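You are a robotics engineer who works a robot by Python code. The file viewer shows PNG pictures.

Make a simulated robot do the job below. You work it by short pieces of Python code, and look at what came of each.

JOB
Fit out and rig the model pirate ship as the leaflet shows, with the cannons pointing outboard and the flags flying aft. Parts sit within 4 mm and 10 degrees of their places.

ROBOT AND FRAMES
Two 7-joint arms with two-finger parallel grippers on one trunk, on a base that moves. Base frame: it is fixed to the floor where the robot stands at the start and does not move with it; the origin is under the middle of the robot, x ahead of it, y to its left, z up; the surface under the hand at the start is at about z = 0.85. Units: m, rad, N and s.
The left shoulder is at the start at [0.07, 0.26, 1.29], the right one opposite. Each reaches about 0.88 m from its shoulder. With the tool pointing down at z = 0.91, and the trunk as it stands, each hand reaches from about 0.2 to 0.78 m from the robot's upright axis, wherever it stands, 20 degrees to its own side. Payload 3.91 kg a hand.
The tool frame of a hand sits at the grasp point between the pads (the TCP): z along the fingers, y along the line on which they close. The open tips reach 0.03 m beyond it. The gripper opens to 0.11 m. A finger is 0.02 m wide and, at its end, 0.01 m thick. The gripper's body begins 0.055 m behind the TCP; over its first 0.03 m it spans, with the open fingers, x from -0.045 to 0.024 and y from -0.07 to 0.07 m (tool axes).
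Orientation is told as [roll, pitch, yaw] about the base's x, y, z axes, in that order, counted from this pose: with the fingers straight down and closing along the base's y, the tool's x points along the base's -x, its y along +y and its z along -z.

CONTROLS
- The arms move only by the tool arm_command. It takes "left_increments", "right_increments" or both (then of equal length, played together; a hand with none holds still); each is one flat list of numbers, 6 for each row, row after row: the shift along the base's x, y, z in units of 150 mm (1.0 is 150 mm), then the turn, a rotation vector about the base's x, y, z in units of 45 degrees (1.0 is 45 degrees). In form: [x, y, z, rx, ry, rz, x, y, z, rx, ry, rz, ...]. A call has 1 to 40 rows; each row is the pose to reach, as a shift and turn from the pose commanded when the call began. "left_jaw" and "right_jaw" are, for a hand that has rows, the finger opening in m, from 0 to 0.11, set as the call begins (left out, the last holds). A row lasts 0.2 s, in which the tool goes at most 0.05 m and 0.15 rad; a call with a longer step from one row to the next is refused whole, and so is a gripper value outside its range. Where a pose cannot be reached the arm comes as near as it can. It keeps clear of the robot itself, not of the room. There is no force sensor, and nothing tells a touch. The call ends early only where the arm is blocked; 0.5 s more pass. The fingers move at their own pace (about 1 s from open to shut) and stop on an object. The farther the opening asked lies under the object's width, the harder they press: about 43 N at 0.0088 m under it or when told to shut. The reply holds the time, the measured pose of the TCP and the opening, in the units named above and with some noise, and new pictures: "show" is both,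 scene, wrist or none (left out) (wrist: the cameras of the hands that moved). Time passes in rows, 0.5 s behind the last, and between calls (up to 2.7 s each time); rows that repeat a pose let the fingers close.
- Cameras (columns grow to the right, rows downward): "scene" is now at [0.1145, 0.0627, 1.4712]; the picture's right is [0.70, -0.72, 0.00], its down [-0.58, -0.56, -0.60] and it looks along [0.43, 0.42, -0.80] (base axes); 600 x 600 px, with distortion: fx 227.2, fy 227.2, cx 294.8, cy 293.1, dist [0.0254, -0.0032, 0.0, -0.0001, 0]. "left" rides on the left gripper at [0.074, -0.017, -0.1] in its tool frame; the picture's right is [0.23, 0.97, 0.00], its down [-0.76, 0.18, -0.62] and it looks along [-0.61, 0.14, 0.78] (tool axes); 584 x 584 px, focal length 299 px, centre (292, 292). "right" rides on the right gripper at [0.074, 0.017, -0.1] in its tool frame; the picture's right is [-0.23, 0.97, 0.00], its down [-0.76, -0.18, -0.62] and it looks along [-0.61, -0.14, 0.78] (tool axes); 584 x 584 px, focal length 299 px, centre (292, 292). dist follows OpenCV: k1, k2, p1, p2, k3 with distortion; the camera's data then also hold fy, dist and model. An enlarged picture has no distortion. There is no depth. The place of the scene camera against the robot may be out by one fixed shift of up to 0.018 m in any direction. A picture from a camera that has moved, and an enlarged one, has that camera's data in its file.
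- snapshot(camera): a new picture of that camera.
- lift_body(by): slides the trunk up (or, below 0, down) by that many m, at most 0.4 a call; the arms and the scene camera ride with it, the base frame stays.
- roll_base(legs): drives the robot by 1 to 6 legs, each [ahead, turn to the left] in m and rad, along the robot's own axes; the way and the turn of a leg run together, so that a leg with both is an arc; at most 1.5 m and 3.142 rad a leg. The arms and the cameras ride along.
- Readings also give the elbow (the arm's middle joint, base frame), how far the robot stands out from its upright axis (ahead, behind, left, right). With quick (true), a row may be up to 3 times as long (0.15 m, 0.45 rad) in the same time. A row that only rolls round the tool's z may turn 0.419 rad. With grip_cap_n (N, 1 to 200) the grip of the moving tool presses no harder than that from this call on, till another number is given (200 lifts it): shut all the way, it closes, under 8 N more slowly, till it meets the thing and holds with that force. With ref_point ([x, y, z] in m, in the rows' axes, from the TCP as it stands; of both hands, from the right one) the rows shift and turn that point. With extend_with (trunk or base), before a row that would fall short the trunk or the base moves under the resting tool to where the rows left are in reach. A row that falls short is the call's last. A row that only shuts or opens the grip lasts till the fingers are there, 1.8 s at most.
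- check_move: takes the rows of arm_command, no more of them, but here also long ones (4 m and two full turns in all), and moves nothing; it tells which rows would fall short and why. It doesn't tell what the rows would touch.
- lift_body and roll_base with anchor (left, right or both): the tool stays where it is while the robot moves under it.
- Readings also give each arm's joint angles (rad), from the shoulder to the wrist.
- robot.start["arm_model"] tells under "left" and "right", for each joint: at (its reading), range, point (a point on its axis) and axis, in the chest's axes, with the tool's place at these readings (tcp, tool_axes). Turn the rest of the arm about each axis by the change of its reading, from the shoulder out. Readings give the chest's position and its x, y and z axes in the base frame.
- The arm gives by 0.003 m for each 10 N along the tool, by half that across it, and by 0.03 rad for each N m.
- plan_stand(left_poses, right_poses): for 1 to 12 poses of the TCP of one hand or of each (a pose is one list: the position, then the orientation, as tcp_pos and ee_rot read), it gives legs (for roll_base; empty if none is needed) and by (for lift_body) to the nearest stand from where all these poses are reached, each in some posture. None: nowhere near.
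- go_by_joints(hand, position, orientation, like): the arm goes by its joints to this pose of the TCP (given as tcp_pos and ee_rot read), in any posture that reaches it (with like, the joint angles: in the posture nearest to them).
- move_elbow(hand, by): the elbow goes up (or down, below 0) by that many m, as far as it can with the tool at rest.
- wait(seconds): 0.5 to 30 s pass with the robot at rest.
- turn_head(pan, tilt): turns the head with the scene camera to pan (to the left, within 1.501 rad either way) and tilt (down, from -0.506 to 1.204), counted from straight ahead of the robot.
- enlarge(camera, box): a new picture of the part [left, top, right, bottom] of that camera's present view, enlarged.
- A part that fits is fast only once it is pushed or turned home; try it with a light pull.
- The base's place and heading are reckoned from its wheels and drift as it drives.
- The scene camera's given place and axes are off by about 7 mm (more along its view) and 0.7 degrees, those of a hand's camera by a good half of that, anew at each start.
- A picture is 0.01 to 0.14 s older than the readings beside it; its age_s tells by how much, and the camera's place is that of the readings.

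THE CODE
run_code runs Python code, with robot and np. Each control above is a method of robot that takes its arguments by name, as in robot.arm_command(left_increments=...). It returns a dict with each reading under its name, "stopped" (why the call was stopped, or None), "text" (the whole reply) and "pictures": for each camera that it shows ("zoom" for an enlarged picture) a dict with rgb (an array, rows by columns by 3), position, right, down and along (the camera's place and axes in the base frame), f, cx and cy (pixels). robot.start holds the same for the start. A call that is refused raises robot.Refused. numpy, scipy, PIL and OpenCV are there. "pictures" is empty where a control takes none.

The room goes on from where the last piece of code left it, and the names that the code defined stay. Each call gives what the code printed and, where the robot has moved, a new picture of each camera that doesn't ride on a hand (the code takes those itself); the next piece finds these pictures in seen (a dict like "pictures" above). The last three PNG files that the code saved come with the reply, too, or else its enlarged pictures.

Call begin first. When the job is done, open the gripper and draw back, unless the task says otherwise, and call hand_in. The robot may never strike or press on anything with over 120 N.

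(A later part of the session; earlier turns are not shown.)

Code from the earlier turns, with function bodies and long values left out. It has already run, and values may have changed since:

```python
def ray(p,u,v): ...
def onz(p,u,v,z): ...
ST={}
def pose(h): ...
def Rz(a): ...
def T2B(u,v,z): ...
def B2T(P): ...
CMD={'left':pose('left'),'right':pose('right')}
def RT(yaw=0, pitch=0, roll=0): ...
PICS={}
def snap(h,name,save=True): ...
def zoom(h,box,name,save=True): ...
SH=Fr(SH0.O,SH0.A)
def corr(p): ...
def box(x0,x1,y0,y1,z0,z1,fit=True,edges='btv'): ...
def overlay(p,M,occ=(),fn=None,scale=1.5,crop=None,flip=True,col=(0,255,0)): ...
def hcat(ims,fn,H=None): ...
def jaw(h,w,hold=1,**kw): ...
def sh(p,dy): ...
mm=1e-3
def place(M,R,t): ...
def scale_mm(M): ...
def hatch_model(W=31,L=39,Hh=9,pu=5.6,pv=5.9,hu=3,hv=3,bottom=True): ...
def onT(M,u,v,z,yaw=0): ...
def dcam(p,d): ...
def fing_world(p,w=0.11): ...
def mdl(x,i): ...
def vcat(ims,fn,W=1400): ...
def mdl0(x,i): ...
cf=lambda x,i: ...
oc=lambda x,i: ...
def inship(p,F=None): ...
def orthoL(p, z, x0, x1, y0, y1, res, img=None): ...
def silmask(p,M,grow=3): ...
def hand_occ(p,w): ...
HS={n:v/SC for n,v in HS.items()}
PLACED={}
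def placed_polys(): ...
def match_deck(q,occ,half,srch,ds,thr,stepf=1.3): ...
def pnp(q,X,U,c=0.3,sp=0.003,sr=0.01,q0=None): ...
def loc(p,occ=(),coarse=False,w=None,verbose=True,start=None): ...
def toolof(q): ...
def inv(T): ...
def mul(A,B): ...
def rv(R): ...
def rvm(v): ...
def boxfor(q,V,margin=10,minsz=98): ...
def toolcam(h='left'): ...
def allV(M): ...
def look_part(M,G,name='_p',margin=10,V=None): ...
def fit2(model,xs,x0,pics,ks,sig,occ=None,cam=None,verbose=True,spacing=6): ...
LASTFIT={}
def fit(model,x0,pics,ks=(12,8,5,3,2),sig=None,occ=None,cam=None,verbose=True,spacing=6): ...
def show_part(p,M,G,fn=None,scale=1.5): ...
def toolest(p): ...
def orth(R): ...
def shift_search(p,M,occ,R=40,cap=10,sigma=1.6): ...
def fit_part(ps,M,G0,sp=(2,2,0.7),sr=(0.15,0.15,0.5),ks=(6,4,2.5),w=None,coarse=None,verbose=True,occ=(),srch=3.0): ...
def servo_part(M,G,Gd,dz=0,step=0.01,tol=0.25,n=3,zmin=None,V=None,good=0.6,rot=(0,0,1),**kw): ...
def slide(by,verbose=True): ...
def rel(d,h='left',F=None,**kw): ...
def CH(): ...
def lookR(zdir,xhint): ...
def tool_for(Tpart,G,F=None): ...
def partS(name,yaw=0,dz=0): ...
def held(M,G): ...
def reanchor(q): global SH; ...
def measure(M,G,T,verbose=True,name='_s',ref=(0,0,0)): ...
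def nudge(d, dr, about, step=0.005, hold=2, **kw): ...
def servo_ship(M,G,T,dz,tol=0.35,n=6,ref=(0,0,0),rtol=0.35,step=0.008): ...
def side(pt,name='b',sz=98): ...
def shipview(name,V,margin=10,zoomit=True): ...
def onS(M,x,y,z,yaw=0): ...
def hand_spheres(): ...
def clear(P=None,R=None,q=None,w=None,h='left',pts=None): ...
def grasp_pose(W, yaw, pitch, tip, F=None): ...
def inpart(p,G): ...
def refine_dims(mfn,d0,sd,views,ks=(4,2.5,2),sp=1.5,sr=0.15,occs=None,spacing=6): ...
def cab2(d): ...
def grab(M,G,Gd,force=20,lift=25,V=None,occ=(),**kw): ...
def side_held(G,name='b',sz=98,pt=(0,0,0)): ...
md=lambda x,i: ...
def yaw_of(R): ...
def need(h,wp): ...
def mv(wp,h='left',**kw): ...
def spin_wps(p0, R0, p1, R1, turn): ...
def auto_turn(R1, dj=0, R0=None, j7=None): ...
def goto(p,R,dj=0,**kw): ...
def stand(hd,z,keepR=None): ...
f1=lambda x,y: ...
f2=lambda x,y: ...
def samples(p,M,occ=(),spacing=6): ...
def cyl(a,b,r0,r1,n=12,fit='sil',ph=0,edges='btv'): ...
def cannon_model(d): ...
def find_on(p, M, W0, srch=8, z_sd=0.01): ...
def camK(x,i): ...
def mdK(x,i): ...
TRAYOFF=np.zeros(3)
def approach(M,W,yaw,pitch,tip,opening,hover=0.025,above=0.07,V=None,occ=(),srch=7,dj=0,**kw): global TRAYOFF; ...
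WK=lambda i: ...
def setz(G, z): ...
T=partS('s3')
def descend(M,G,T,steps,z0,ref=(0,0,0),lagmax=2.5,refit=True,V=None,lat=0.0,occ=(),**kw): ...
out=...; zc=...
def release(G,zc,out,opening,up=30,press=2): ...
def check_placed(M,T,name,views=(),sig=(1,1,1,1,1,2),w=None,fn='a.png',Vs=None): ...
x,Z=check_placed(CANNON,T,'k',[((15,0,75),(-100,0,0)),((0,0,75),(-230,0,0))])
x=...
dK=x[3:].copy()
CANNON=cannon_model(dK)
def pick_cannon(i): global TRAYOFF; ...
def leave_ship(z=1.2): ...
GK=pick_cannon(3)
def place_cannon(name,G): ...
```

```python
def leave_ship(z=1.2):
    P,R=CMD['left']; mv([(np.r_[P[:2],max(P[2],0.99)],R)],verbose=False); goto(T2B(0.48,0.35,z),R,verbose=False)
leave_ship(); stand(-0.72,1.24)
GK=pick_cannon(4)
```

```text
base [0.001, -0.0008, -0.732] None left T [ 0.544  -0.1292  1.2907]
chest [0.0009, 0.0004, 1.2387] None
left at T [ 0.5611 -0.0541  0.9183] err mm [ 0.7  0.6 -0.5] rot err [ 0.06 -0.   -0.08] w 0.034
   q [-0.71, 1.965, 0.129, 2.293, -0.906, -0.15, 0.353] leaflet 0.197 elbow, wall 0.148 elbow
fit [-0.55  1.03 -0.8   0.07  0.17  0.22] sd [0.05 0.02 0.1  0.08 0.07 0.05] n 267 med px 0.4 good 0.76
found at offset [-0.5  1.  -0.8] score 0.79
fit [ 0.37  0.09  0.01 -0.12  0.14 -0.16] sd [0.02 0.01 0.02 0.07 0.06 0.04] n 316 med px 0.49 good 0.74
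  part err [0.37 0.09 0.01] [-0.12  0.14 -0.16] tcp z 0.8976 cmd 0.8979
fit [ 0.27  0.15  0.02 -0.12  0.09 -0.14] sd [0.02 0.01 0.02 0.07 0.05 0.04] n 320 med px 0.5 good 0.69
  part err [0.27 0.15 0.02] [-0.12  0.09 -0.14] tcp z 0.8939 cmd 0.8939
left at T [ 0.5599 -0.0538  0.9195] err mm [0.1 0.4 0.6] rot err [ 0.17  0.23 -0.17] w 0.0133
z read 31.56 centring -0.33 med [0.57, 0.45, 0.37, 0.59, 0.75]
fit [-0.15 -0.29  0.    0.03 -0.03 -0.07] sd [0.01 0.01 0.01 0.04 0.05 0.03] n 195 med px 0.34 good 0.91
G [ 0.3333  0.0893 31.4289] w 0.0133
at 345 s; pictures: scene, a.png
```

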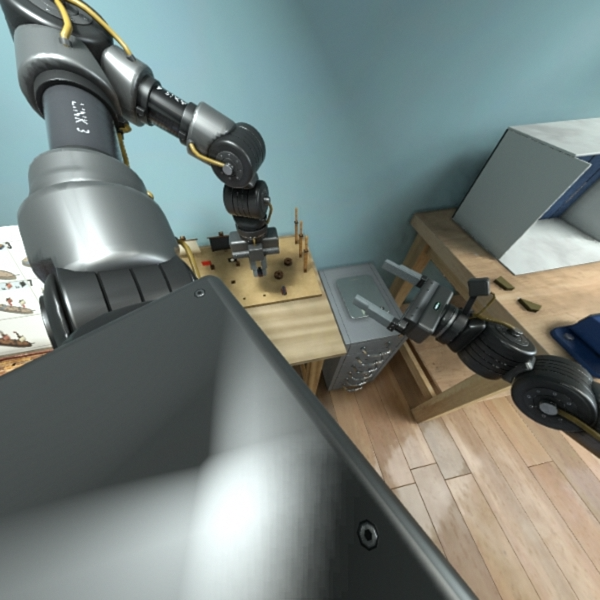

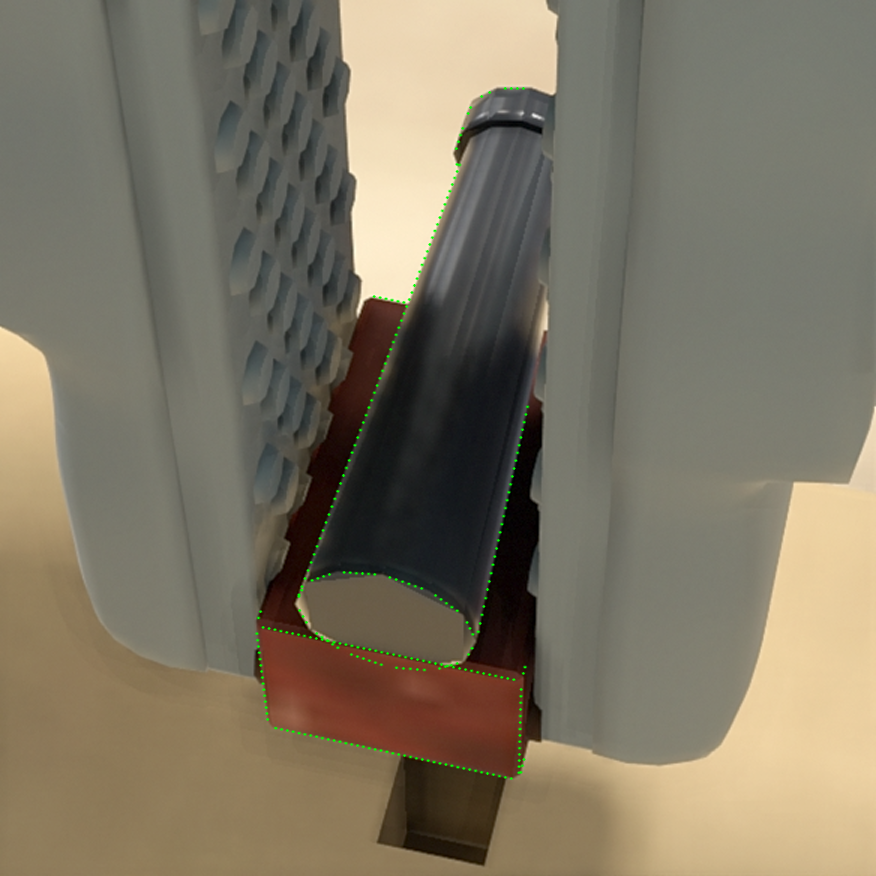

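```python
def place_cannon(name,G,st=(-0.1,1.34)):
    yaw=0 if name[0]=='s' else 180; T=partS(name,yaw)
    if st: stand(*st)
    P,R=tool_for(partS(name,yaw,0.12),G); P=P+SH.R@np.array([0.02-HS[name][0],0,0])
    goto(P,R,dj=-0.6,verbose=False); mv([tool_for(partS(name,yaw,0.04),G)],hold=2)
    p=snap('left','_s',save=False); q=loc(p,held(CANNON,G),coarse=True); reanchor(q)
    p=look_part(CANNON,G); G=fit_part(p,CANNON,G,sp=(1,1,0.01),sr=(0.05,0.2,0.05),srch=1,ks=(8,5,3))
    e,er,q=servo_ship(CANNON,G,T,11,tol=0.33,n=7)
    if np.abs(e[:2]).max()>0.6: raise RuntimeError('not aligned')
    G,zc,out=descend(CANNON,G,T,[3,2,2,2,2,2],11+e[2],lat=0.7)
    if out[0][2]>1.0: side(HS[name],'b'); raise RuntimeError('not seated')
    release(G,zc,out,0.034)
    PLACED[name]=place(scale_mm([box(-23,12,-9,9,0,20)]),T[1],T[0])
    x,Z=check_placed(CANNON,T,'k'+name,sig=(1,1,0.3,0.5,0.5,2)); side(HS[name],'b')
place_cannon('s1',GK,(-0.1,1.37))
```

```text
chest [0.0019, -0.0004, 1.3706] None
base [0.0025, 0.0044, -0.081] None left T [0.5115 0.2271 1.3198]
left at T [0.3694 0.3754 0.9561] err mm [ 0.5 -3.7 -1.4] rot err [ 0.27 -0.25  0.04] w 0.0133
   q [0.052, 1.698, -1.051, 2.304, -0.653, -0.485, -0.702] leaflet 0.121 hand, wall 0.368 hand
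coarse 203 / 203
loc n 348 / 360 med 0.075 d mm [0.75 0.55 0.26] d deg [0.09 0.06 0.1 ] sd [0.05 0.03 0.02]
ship moved by [-0.4 -0.7 -0.3] -0.1
fit [ 0.01  0.01  0.    0.04  0.07 -0.02] sd [0.02 0.01 0.01 0.04 0.05 0.03] n 197 med px 0.28 good 0.85
  pos err [ 1.47 -2.15 27.7 ] rot [ 0.26 -0.07  0.03] n 350 sd [0.05 0.03 0.02] d [ 0. -0. -0.] w 0.0133
  pos err [-0.77  0.1   1.3 ] rot [-0.47  0.18  0.05] n 274 sd [0.04 0.02 0.01] d [-1.3  1.2 -1.2] w 0.0133
  pos err [ 1.16 -0.25  0.34] rot [ 0.22 -0.09  0.05] n 279 sd [0.04 0.02 0.01] d [-1.3 -0.3  0.2] w 0.0133
  pos err [-0.55  0.43  0.07] rot [ 0.21 -0.05  0.04] n 280 sd [0.04 0.02 0.01] d [-1.9 -0.1 -0.7] w 0.0133
  pos err [ 0.1  -0.34 -0.18] rot [-0.25 -0.25  0.06] n 273 sd [0.04 0.02 0.01] d [ 0.3 -0.5 -1.1] w 0.0133
  pos err [0.13 0.72 0.65] rot [ 0.18 -0.03  0.05] n 279 sd [0.04 0.02 0.01] d [-1.1  0.4 -0.1] w 0.0133
  pos err [-0.01  0.71  0.58] rot [ 0.18 -0.01  0.06] n 283 sd [0.04 0.02 0.01] d [-1.1  0.4 -0.2] w 0.0133
  pos err [-0.52 -0.5   0.29] rot [-0.5   0.27  0.05] n 275 sd [0.04 0.02 0.01] d [-0.6  0.5 -0.7] w 0.0133
  cmd z 8.3 pos [-0.   -0.05  8.25] rot [-0.49  0.26  0.06] lag -0.03 n 267 w 0.0133 slip [-0.1  0.  -0.1  0. ] 0.89
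  cmd z 6.3 pos [-0.61 -0.35  6.51] rot [-0.5   0.26  0.06] lag 0.22 n 260 w 0.0133 slip [-0.1  0.  -0.1  0. ] 0.88
  cmd z 4.3 pos [-0.3  -0.21  3.96] rot [-0.51  0.28  0.06] lag -0.33 n 254 w 0.0133 slip [-0.1  0.  -0.1  0. ] 0.89
  cmd z 2.3 pos [0.   0.23 2.43] rot [-0.5   0.28  0.05] lag 0.14 n 254 w 0.0133 slip [-0. -0.  0.  0.] 0.85
  cmd z 0.3 pos [0.   0.31 0.16] rot [-0.51  0.3   0.04] lag -0.13 n 247 w 0.0133 slip [-0.  -0.   0.1  0.1] 0.89
  cmd z -1.7 pos [ 0.    0.29 -0.25] rot [-0.42  0.23  0.04] lag 1.46 n 246 w 0.0133 slip [ 0.  -0.   0.2  0. ] 0.85
ks10 n 310 sd [0.05 0.03 0.02]
fit [ 0.24  0.29  0.12  0.01  0.33 -0.03] sd [0.05 0.02 0.1  0.09 0.08 0.04] n 286 med px 0.28 good 0.75
at 370 s; pictures: scene, a.png, b.png
```

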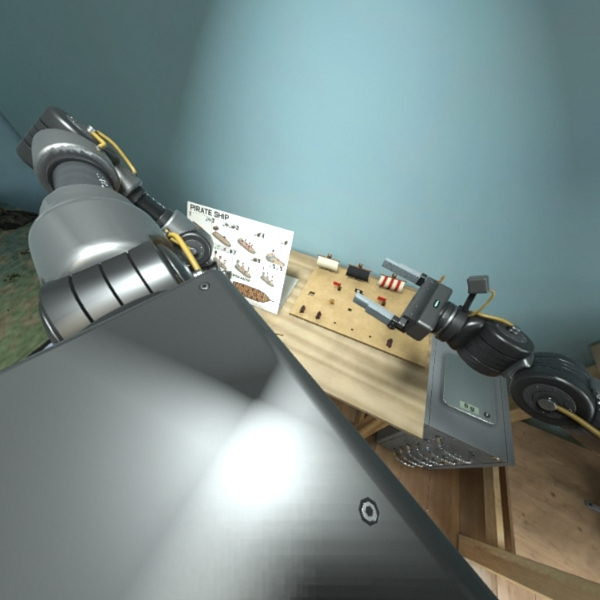

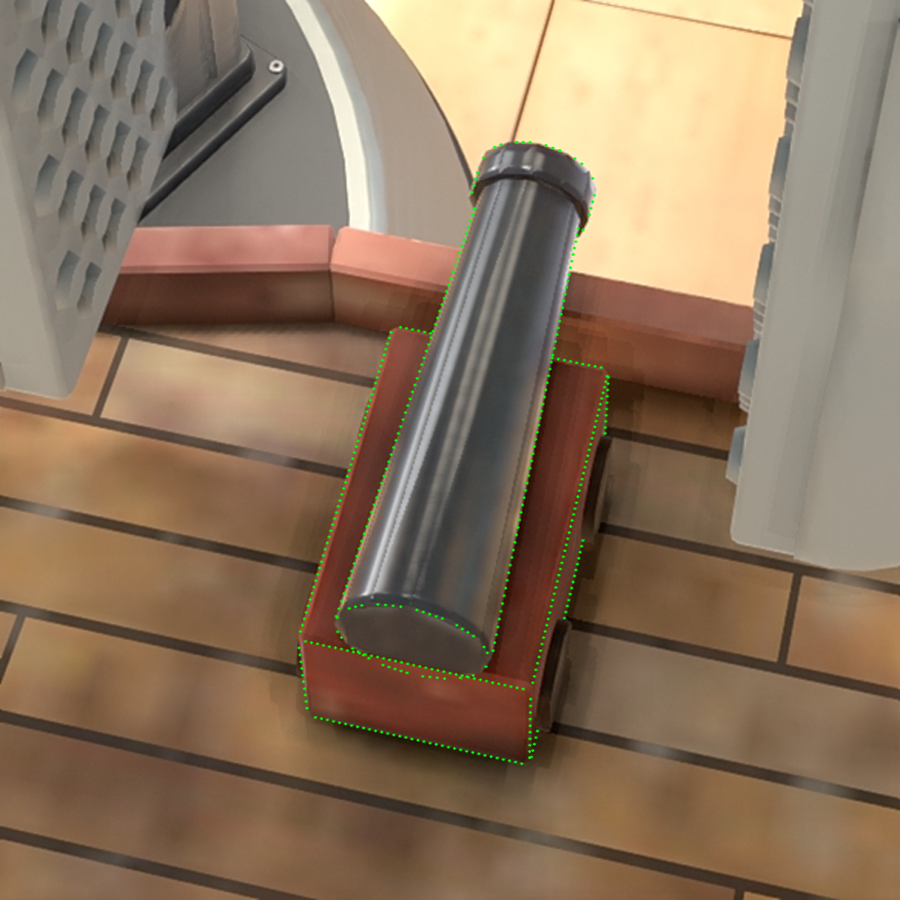

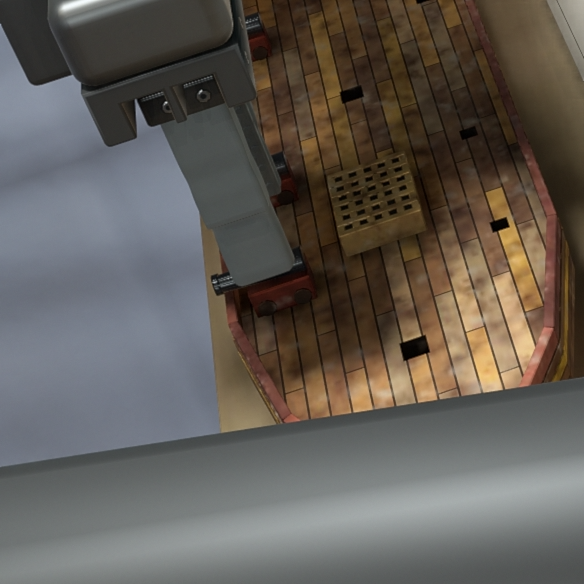

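```python
leave_ship(); stand(-0.72,1.24)
GK=pick_cannon(5)
```

```text
base [0.0045, -0.0025, -0.717] None left T [ 0.5447 -0.1277  1.3197]
chest [0.0006, -0.0006, 1.2412] None
left at T [ 0.56   -0.1175  0.9183] err mm [ 0.1 -1.8 -0.5] rot err [0.23 0.06 0.26] w 0.034
   q [-0.92, 2.204, 0.267, 2.196, -0.757, -0.08, 0.478] leaflet 0.275 elbow, wall 0.153 elbow
fit [ 0.59 -2.34  0.74  0.02  0.3   0.28] sd [0.05 0.02 0.1  0.08 0.08 0.05] n 269 med px 0.46 good 0.74
found at offset [ 0.6 -2.3  0.7] score 0.79
fit [-0.79  0.34  0.01 -0.22  0.22 -0.05] sd [0.02 0.01 0.02 0.07 0.06 0.03] n 319 med px 0.49 good 0.72
  part err [-0.79  0.34  0.01] [-0.22  0.22 -0.05] tcp z 0.8965 cmd 0.8987
fit [-0.7   0.45  0.02 -0.23  0.18 -0.04] sd [0.02 0.01 0.02 0.06 0.05 0.03] n 325 med px 0.56 good 0.7
  part err [-0.7   0.45  0.02] [-0.23  0.18 -0.04] tcp z 0.8926 cmd 0.8947
fit [ 0.06  0.16  0.02 -0.2   0.2  -0.06] sd [0.02 0.01 0.02 0.06 0.05 0.03] n 324 med px 0.56 good 0.68
  part err [0.06 0.16 0.02] [-0.2   0.2  -0.06] tcp z 0.893 cmd 0.8947
left at T [ 0.559  -0.1167  0.9198] err mm [ 0.3 -1.   0.1] rot err [0.23 0.11 0.34] w 0.0132
z read 31.63 centring -0.19 med [0.58, 0.51, 0.41, 0.66, 0.81]
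fit [-0.05 -0.27  0.   -0.    0.05 -0.07] sd [0.02 0.01 0.01 0.04 0.05 0.03] n 195 med px 0.39 good 0.91
G [ 0.1476  0.0741 31.5497] w 0.0132
at 392 s; pictures: scene, a.png
```

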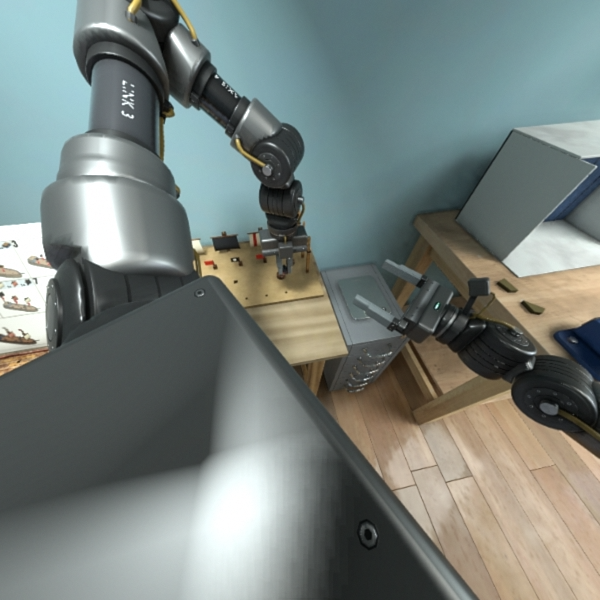

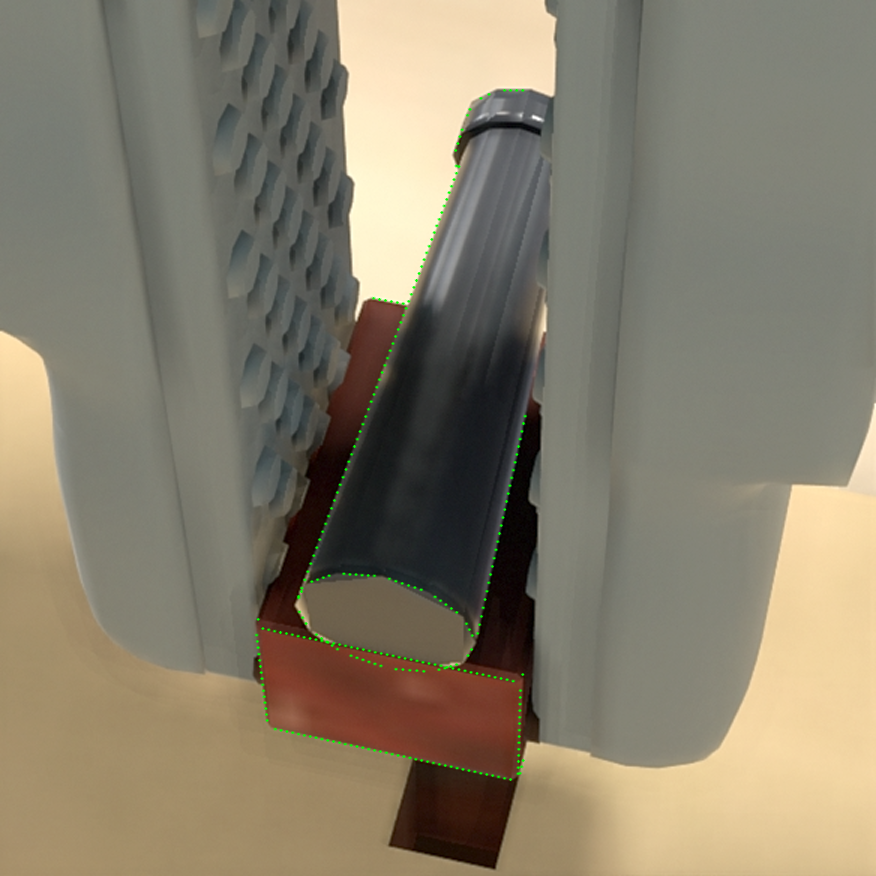

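```python
place_cannon('p3',GK)
```

```text
chest [0.0019, 0.0006, 1.3395] None
base [0.0011, 0.001, -0.096] None left T [0.5181 0.2187 1.289 ]
left at T [0.4447 0.5472 0.9569] err mm [-1.4  0.5 -0.5] rot err [ 0.01 -0.28 -0.18] w 0.0132
   q [0.642, 1.864, -1.555, 1.785, -0.656, 0.063, 1.988] leaflet 0.075 finger, wall 0.347 j5
coarse 211 / 211
loc n 330 / 332 med 0.053 d mm [-2.28  1.11 -0.46] d deg [ 0.07 -0.03  0.06] sd [0.06 0.04 0.02]
ship moved by [ 2.5 -0.3  0.5] -0.06
fit [ 0.23 -0.02  0.    0.04 -0.43  0.1 ] sd [0.03 0.01 0.01 0.05 0.08 0.03] n 196 med px 0.33 good 0.73
  pos err [-3.17  2.12 28.4 ] rot [-0.03  0.16  0.02] n 331 sd [0.06 0.03 0.02] d [ 0.  0. -0.] w 0.0132
  pos err [ 0.34 -0.5   0.55] rot [-0.05  0.19  0.02] n 288 sd [0.04 0.03 0.02] d [-0.7 -0.5  0.5] w 0.0132
  pos err [-0.01  0.75  0.96] rot [-0.04  0.18  0.02] n 290 sd [0.04 0.03 0.02] d [-0.2 -0.6  0.3] w 0.0132
  pos err [-0.2  -0.38 -0.28] rot [-0.05  0.17  0.02] n 290 sd [0.04 0.03 0.02] d [ 0.9 -0.5  0.1] w 0.0132
  pos err [-0.02 -0.18 -0.47] rot [-0.05  0.17  0.02] n 289 sd [0.04 0.03 0.02] d [ 1.  -0.4  0. ] w 0.0132
  cmd z 7.5 pos [ 0.89 -0.77  7.49] rot [-0.05  0.18  0.01] lag -0.04 n 285 w 0.0132 slip [ 0.3 -0.1  0.5 -0. ] 0.87
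  cmd z 5.5 pos [-0.4  -0.21  5.23] rot [-0.07  0.19  0.01] lag -0.3 n 285 w 0.0132 slip [ 0.3 -0.1  0.5 -0.1] 0.89
  cmd z 3.5 pos [0.08 0.13 3.67] rot [-0.06  0.17  0.01] lag 0.13 n 280 w 0.0132 slip [ 0.3 -0.2  0.6 -0.1] 0.89
  cmd z 1.5 pos [0.22 0.28 1.23] rot [-0.07  0.19  0.01] lag -0.3 n 278 w 0.0132 slip [ 0.3 -0.2  0.5 -0.1] 0.87
  cmd z -0.5 pos [-0.19  0.11 -0.29] rot [-0.01  0.11  0.02] lag 0.18 n 272 w 0.0132 slip [ 0.3 -0.1  0.6 -0.1] 0.89
  cmd z -2.5 pos [-0.19  0.11 -0.32] rot [-0.04  0.18  0.04] lag 2.15 n 270 w 0.0132 slip [ 0.3 -0.1  0.5 -0.1] 0.84
kp30 n 297 sd [0.06 0.03 0.02]
fit [-0.29 -0.01  0.35 -0.04 -0.42 -0.09] sd [0.05 0.02 0.11 0.09 0.09 0.04] n 277 med px 0.31 good 0.88
at 416 s; pictures: scene, a.png, b.png
```

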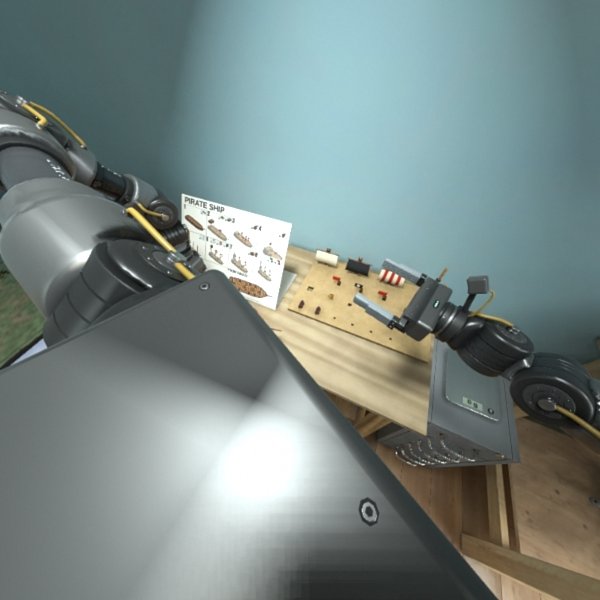

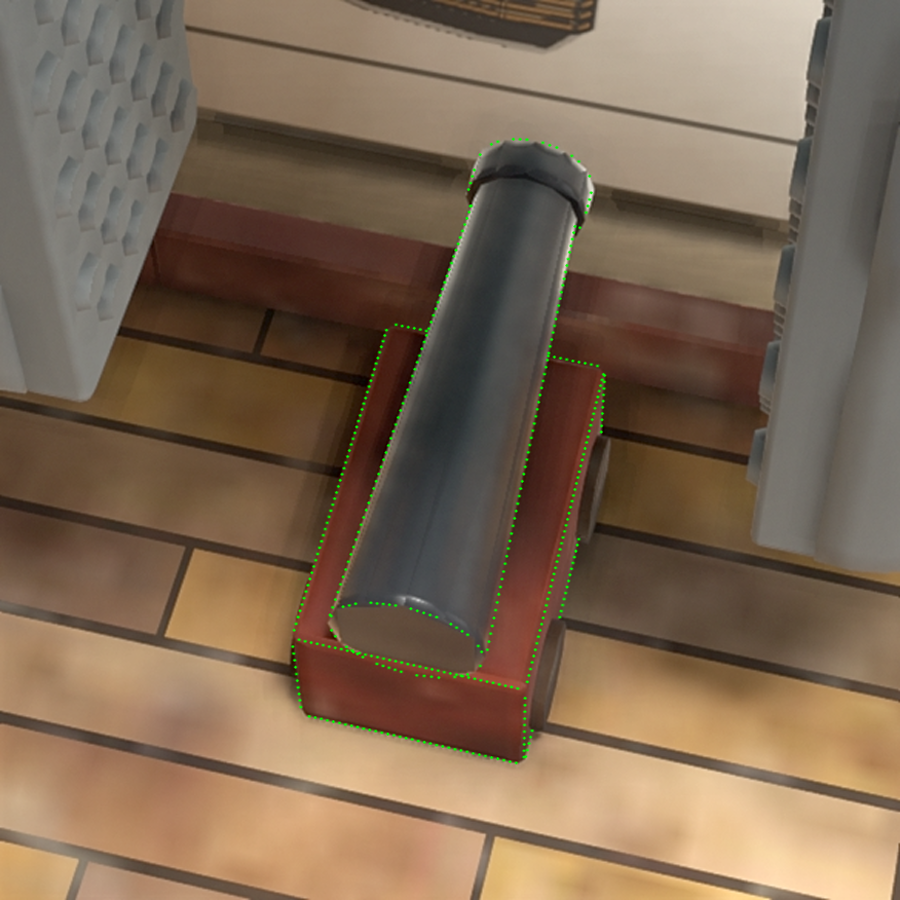

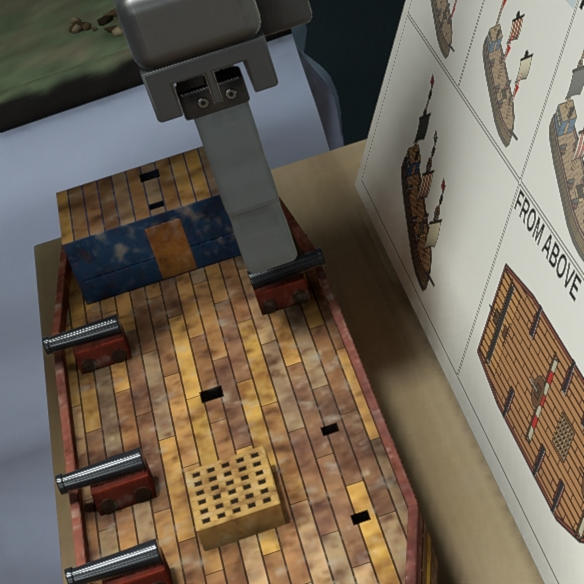

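```python
leave_ship(); stand(-0.72,1.24,RT(-140))
GK=pick_cannon(1)
```

```text
base [0.0004, -0.0008, -0.733] None left T [ 0.5463 -0.1312  1.2869]
chest [0.0005, 0.0003, 1.2404] None
left at T [0.5618 0.1302 0.9178] err mm [ 1.4  0.2 -1. ] rot err [ 0.06 -0.11  0.14] w 0.0341
   q [0.672, 2.014, -1.438, 2.339, -0.81, -0.19, -0.208] leaflet 0.068 hand, wall 0.175 hand
fit [-0.3   1.06 -0.56  0.14  0.18  0.21] sd [0.06 0.02 0.1  0.08 0.07 0.05] n 268 med px 0.56 good 0.74
found at offset [-0.3  1.1 -0.6] score 0.79
fit [-0.89 -0.31  0.03  0.18  0.27  0.1 ] sd [0.02 0.01 0.02 0.07 0.06 0.04] n 318 med px 0.84 good 0.58
  part err [-0.89 -0.31  0.03] [0.18 0.27 0.1 ] tcp z 0.8963 cmd 0.8985
fit [-0.2  -0.18  0.04  0.11  0.33  0.1 ] sd [0.02 0.01 0.02 0.07 0.06 0.04] n 328 med px 0.84 good 0.58
  part err [-0.2  -0.18  0.04] [0.11 0.33 0.1 ] tcp z 0.8929 cmd 0.8946
left at T [0.5581 0.1295 0.9185] err mm [ 0.1 -0.9 -1.1] rot err [-0.06 -0.06 -0.02] w 0.0134
z read 30.84 centring -0.32 med [0.55, 0.57, 0.57, 0.67, 1.0]
fit [ 0.1  -0.07  0.    0.03  0.12 -0.06] sd [0.02 0.01 0.01 0.05 0.05 0.03] n 202 med px 0.52 good 0.85
G [ 0.5266  0.0836 30.7042] w 0.0134
at 440 s; pictures: scene, a.png
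```

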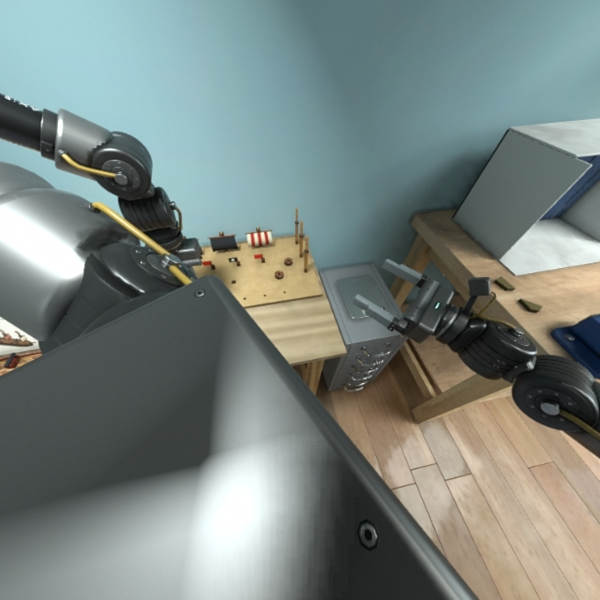

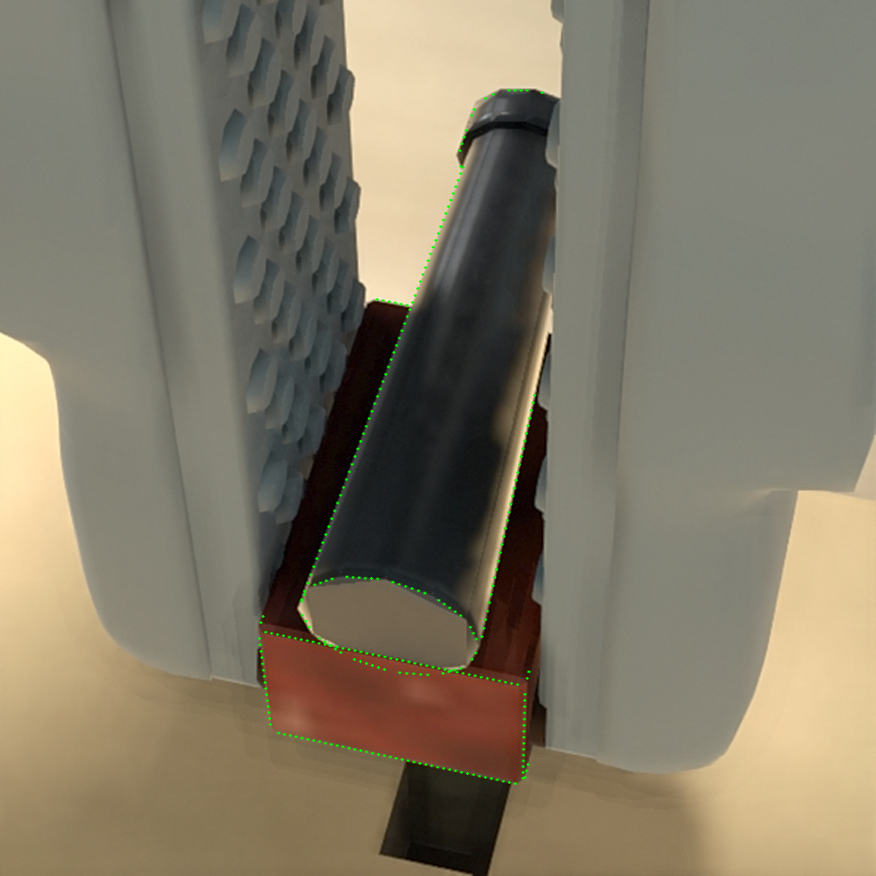

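```python
place_cannon('p2',GK)
tc=toolcam()
for uv in((62,340),(530,404)):
    o,d=ray(tc,*uv); print('rail corner in tool', o+d*(-0.055-o[2])/d[2])
pr=snap('right','_r',save=False); P,R=pose('left'); z=zoom('right',boxfor(pr,[P+R@[0,0,-0.1]],minsz=160),'c')
```

```text
chest [0.002, 0.0006, 1.339] None
base [0.0004, -0.0059, -0.098] None left T [0.5161 0.2176 1.2907]
left at T [0.4491 0.4395 0.9555] err mm [-1.2  0.9 -1.5] rot err [-0.03  0.11 -0.17] w 0.0134
   q [0.363, 1.784, -1.166, 2.049, -0.77, -0.145, 2.281] leaflet 0.072 finger, wall 0.330 j5
coarse 246 / 247
loc n 425 / 432 med 0.049 d mm [0.21 0.95 0.45] d deg [ 0.08 -0.15 -0.09] sd [0.04 0.02 0.01]
ship moved by [ 0.  -1.  -0.4] 0.09
fit [ 0.04 -0.02  0.    0.05  0.1   0.04] sd [0.02 0.01 0.01 0.05 0.06 0.03] n 204 med px 0.2 good 0.85
  pos err [ 0.47  1.09 27.3 ] rot [-0.09 -0.05 -0.15] n 425 sd [0.04 0.02 0.01] d [0. 0. 0.] w 0.0134
  pos err [ 0.07 -0.16  0.72] rot [-0.13 -0.03 -0.18] n 365 sd [0.03 0.02 0.01] d [-1.5 -0.6  0.3] w 0.0134
  cmd z 8.7 pos [0.76 0.3  9.29] rot [-0.11 -0.05 -0.16] lag 0.57 n 354 w 0.0134 slip [-0.1  0.1 -0.1 -0. ] 0.87
  cmd z 6.7 pos [0.06 0.3  6.62] rot [-0.09 -0.04 -0.15] lag -0.1 n 349 w 0.0134 slip [-0.1  0.1 -0.1  0. ] 0.87
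  cmd z 4.7 pos [-0.18  0.24  5.04] rot [-0.09 -0.06 -0.16] lag 0.33 n 345 w 0.0134 slip [-0.1  0.1 -0.1  0. ] 0.87
  cmd z 2.7 pos [0.03 0.33 2.65] rot [-0.12 -0.06 -0.15] lag -0.07 n 337 w 0.0134 slip [ 0. -0. -0. -0.] 0.90
  cmd z 0.7 pos [0.11 0.34 0.37] rot [-0.14 -0.04 -0.16] lag -0.35 n 330 w 0.0134 slip [ 0. -0.  0. -0.] 0.89
  cmd z -1.3 pos [ 0.29  0.33 -0.32] rot [-0.12 -0.1  -0.16] lag 0.96 n 329 w 0.0134 slip [ 0.1 -0.1  0.1 -0.1] 0.89
kp20 n 390 sd [0.04 0.02 0.01]
fit [-0.15  0.19  0.34 -0.03 -0.12 -0.15] sd [0.05 0.02 0.11 0.09 0.1  0.04] n 283 med px 0.32 good 0.84
rail corner in tool [ 0.0203 -0.0568 -0.055 ]
rail corner in tool [ 0.0224  0.0553 -0.055 ]
at 464 s; pictures: scene, a.png, b.png, c.png
```

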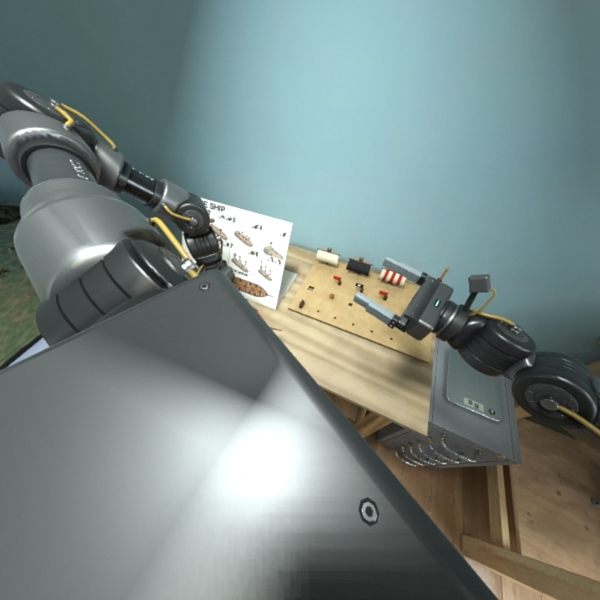

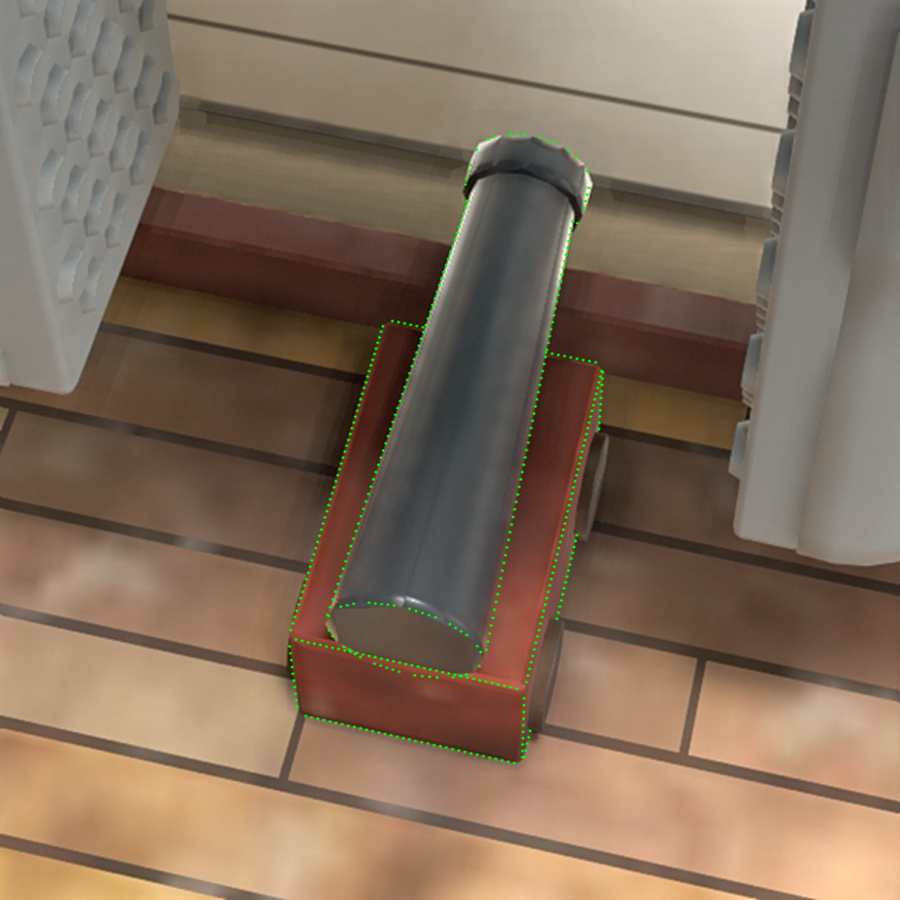

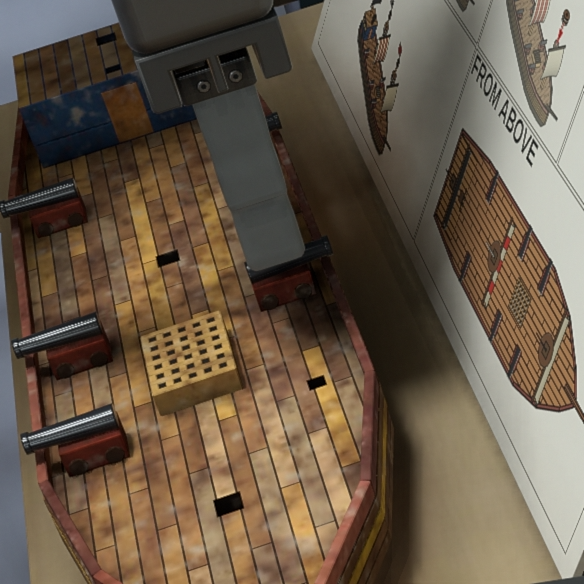

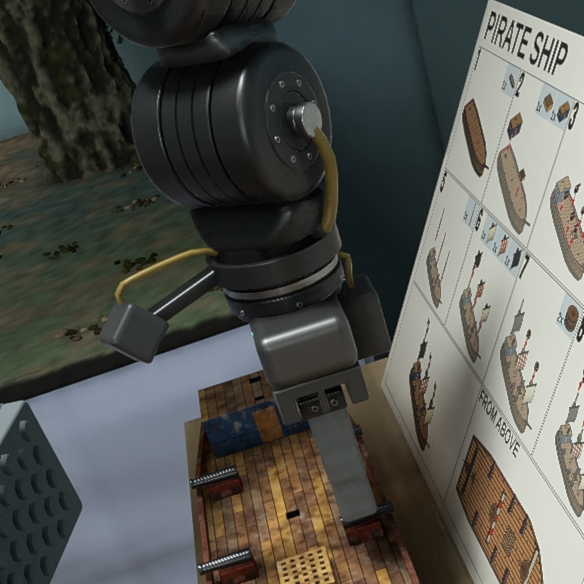

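```python
def hand_spheres():
    S=[((0.085,-0.02,-0.108),0.024),((0.07,-0.02,-0.135),0.015),((0,0,-0.135),0.042),((0,0,-0.19),0.058)]
    for y in np.linspace(-0.04,0.04,5):
        for z in(-0.07,-0.09,-0.105): S.append(((0.0,y,z),0.024))
    for z in(-0.07,-0.09,-0.11): S.append(((-0.028,0,z),0.02))
    return S
leave_ship(); stand(-0.6,1.24,RT(-140))
goto(T2B(0.561,0.16,0.97),RT(-180),jaw=0.034)
mv([(T2B(0.560,0.192,0.94),RT(-180))],hold=1,step=0.01)
pr=snap('right','b'); P,R=pose('left'); z=zoom('right',boxfor(pr,[P+R@[0,0,-0.1]],minsz=200),'c'); snap('left','a');
```

```text
base [-0.0009, 0.0003, -0.599] None left T [ 0.5601 -0.0528  1.2882]
chest [0.0007, -0.0005, 1.2417] None
left at T [0.5616 0.1605 0.9685] err mm [ 0.6  0.5 -1.5] rot err [-0.    0.   -0.14] w 0.0341
   q [0.489, 2.016, -1.031, 2.365, -0.949, -0.051, -0.168] leaflet 0.063 hand, wall 0.179 hand
left at T [0.56   0.1924 0.941 ] err mm [-0.   0.4  1. ] rot err [ 0.   -0.   -0.14] w 0.0341
   q [0.517, 2.03, -1.243, 2.309, -0.808, -0.105, -0.309] leaflet 0.029 hand, wall 0.181 hand
at 480 s; pictures: scene, b.png, c.png, a.png
```

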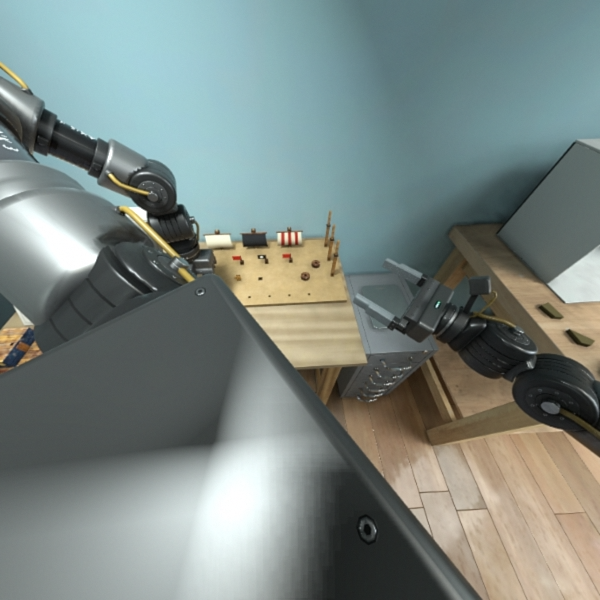

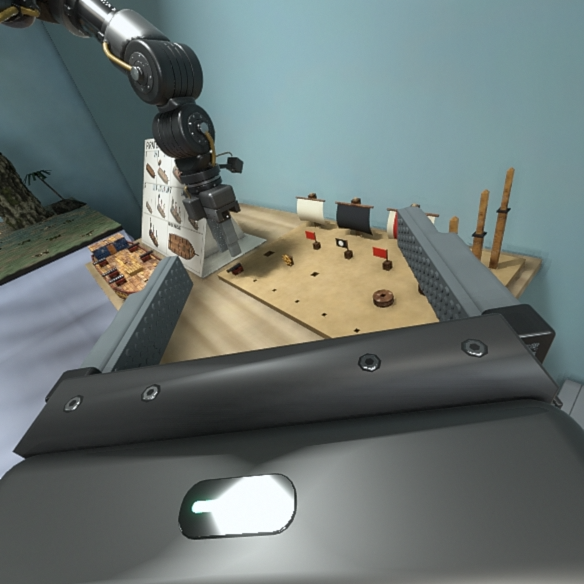

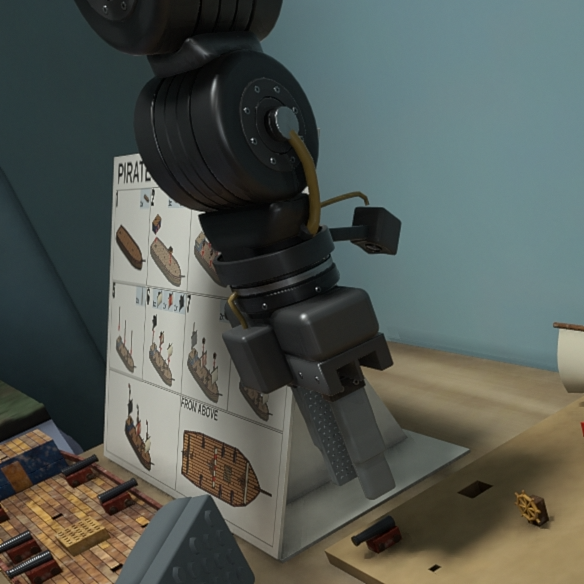

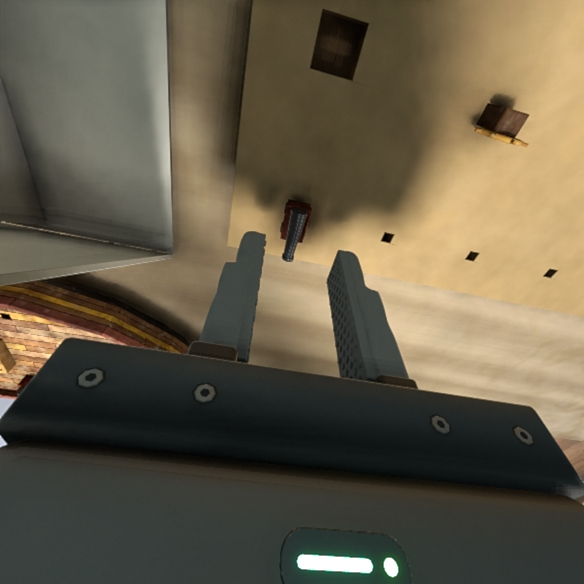

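```python
p=corr(PICS['a']); c_=B2T(onz(p,172,252,0.854)); print(c_)
o,d=ray(p,0,283); o=B2T(o); d=B2T(d); n_=np.array([-0.863,0,0.505]); t=((np.array([0.505,0,0.857])-o)@n_)/(d@n_); print(o+t*d)
assert c_[1]>0.268
GK=pick_cannon(0)
```

```text
[0.5121 0.2707 0.854 ]
[0.5726 0.2786 0.9725]
left at T [0.5607 0.1919 0.9185] err mm [ 0.5 -1.1 -0.3] rot err [ 0.   -0.   -0.14] w 0.0341
   q [0.506, 1.981, -1.293, 2.281, -0.768, -0.154, -0.328] leaflet 0.024 hand, wall 0.180 hand
fit [-0.09 -0.12  0.26  0.14  0.24  0.2 ] sd [0.06 0.02 0.11 0.08 0.08 0.05] n 268 med px 0.64 good 0.71
found at offset [-0.1 -0.1  0.3] score 0.79
fit [-0.39  0.47  0.02  0.13  0.22 -0.09] sd [0.02 0.01 0.02 0.07 0.06 0.04] n 320 med px 0.86 good 0.59
  part err [-0.39  0.47  0.02] [ 0.13  0.22 -0.09] tcp z 0.8978 cmd 0.8982
fit [ 0.47 -0.76  0.02 -0.    0.19 -0.17] sd [0.02 0.01 0.02 0.06 0.06 0.03] n 325 med px 0.54 good 0.72
  part err [ 0.47 -0.76  0.02] [-0.    0.19 -0.17] tcp z 0.8934 cmd 0.8943
fit [-0.73  0.01  0.03  0.06  0.24  0.3 ] sd [0.02 0.01 0.02 0.07 0.06 0.04] n 323 med px 0.79 good 0.58
  part err [-0.73  0.01  0.03] [0.06 0.24 0.3 ] tcp z 0.8944 cmd 0.8943
fit [-0.19  0.97  0.03  0.1   0.24 -0.18] sd [0.02 0.01 0.02 0.07 0.06 0.04] n 324 med px 0.94 good 0.52
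  part err [-0.19  0.97  0.03] [ 0.1   0.24 -0.18] tcp z 0.8926 cmd 0.8943
left at T [0.5606 0.1932 0.9179] err mm [ 1.7 -0.5 -1.4] rot err [ 0.11  0.12 -0.01] w 0.0133
z read 30.78 centring 0.35 med [0.63, 0.51, 0.47, 0.55, 0.69]
fit [ 0.5  -1.11 -0.    0.03  0.03 -0.09] sd [0.02 0.01 0.01 0.05 0.05 0.03] n 197 med px 0.44 good 0.87
G [ 0.8192  0.0114 30.9183] w 0.0133
at 491 s; pictures: scene, a.png
```

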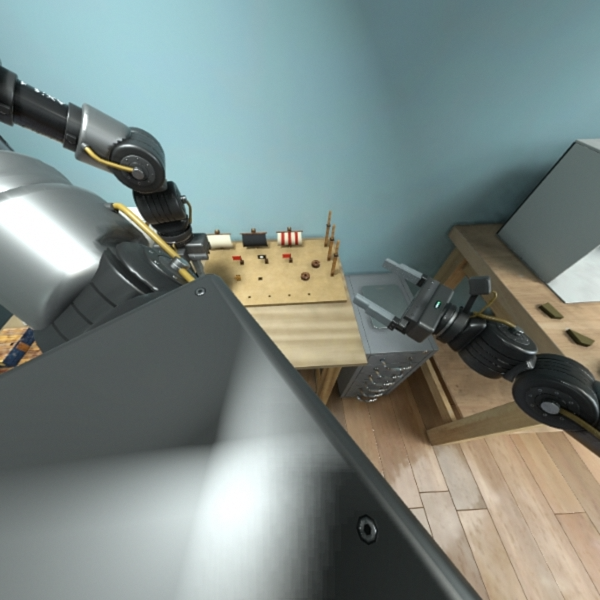

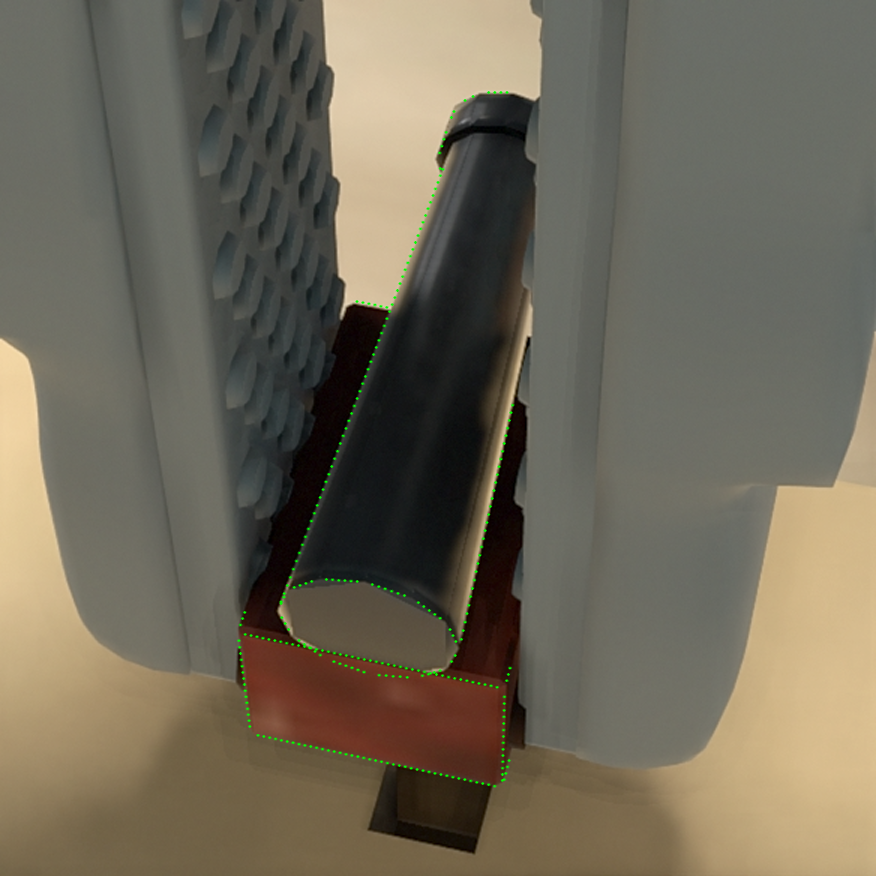

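```python
rel((0,-60,10),verbose=False); place_cannon('p1',GK)
```

```text
chest [0.0026, 0.0001, 1.3414] None
base [0.0009, 0.0032, -0.099] None left T [0.5141 0.2219 1.2892]
left at T [0.4482 0.378  0.9567] err mm [-3.   0.2 -0.1] rot err [-0.09  0.03  0.01] w 0.0133
   q [0.12, 1.682, -0.798, 2.169, -0.93, -0.262, 2.487] leaflet 0.075 finger, wall 0.323 j5
coarse 182 / 182
loc n 328 / 340 med 0.05 d mm [ 1.08 -0.47 -0.8 ] d deg [-0.02 -0.07  0.07] sd [0.04 0.02 0.02]
ship moved by [-1.   0.1  0.8] -0.07
fit [ 0.03 -0.01 -0.    0.05  0.09  0.02] sd [0.02 0.01 0.01 0.04 0.06 0.03] n 203 med px 0.17 good 0.83
  pos err [-1.68 -1.47 28.23] rot [-0.18 -0.09  0.17] n 328 sd [0.04 0.02 0.02] d [0. 0. 0.] w 0.0133
  pos err [2.43 0.63 0.37] rot [-0.21 -0.08  0.15] n 264 sd [0.04 0.02 0.01] d [-0.4 -0.2 -0.1] w 0.0133
  pos err [ 0.45 -0.2   0.21] rot [0.25 0.15 0.13] n 256 sd [0.04 0.02 0.02] d [-1.3 -0.1 -0.8] w 0.0133
  pos err [-0.14 -0.58 -0.08] rot [0.23 0.13 0.15] n 258 sd [0.04 0.02 0.02] d [-1.4 -0.1 -0.7] w 0.0133
  pos err [-0.04 -0.49  0.66] rot [-0.24 -0.08  0.15] n 256 sd [0.04 0.02 0.02] d [-0.3 -0.3  0.6] w 0.0133
  pos err [ 0.06 -0.39  0.65] rot [-0.23 -0.06  0.15] n 258 sd [0.04 0.02 0.01] d [-0.2 -0.2  0.6] w 0.0133
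  pos err [0.39 0.08 1.08] rot [0.22 0.16 0.15] n 261 sd [0.04 0.02 0.02] d [-0.6 -1.1  0.3] w 0.0133
  pos err [-0.28 -0.32 -0.05] rot [0.2  0.14 0.15] n 254 sd [0.04 0.02 0.02] d [-0.2 -0.5  1.1] w 0.0133
  cmd z 7.9 pos [-0.6  -0.48  7.82] rot [0.21 0.15 0.15] lag -0.12 n 255 w 0.0133 slip [-0.1  0.1 -0.1 -0. ] 0.81
  cmd z 5.9 pos [-0.69  0.67  5.87] rot [0.21 0.17 0.17] lag -0.07 n 253 w 0.0133 slip [-0.1  0.1 -0.1 -0. ] 0.85
  cmd z 3.9 pos [0.47 0.19 3.92] rot [0.2  0.19 0.16] lag -0.03 n 245 w 0.0133 slip [-0.   0.1 -0.1 -0. ] 0.87
  cmd z 1.9 pos [0.46 0.2  1.29] rot [0.19 0.19 0.14] lag -0.66 n 244 w 0.0133 slip [ 0.  0.  0. -0.] 0.90
  cmd z -0.1 pos [0.45 0.2  0.16] rot [0.18 0.17 0.14] lag 0.21 n 241 w 0.0133 slip [ 0.   0.1  0.  -0. ] 0.88
  cmd z -2.1 pos [0.43 0.15 0.05] rot [ 0.28 -0.08  0.18] lag 2.1 n 241 w 0.0133 slip [ 0.   0.1  0.  -0. ] 0.87
kp10 n 297 sd [0.04 0.02 0.02]
fit [ 0.28  0.2   0.29 -0.02 -0.25  0.14] sd [0.05 0.02 0.11 0.08 0.09 0.04] n 286 med px 0.34 good 0.87
at 520 s; pictures: scene, a.png, b.png
```

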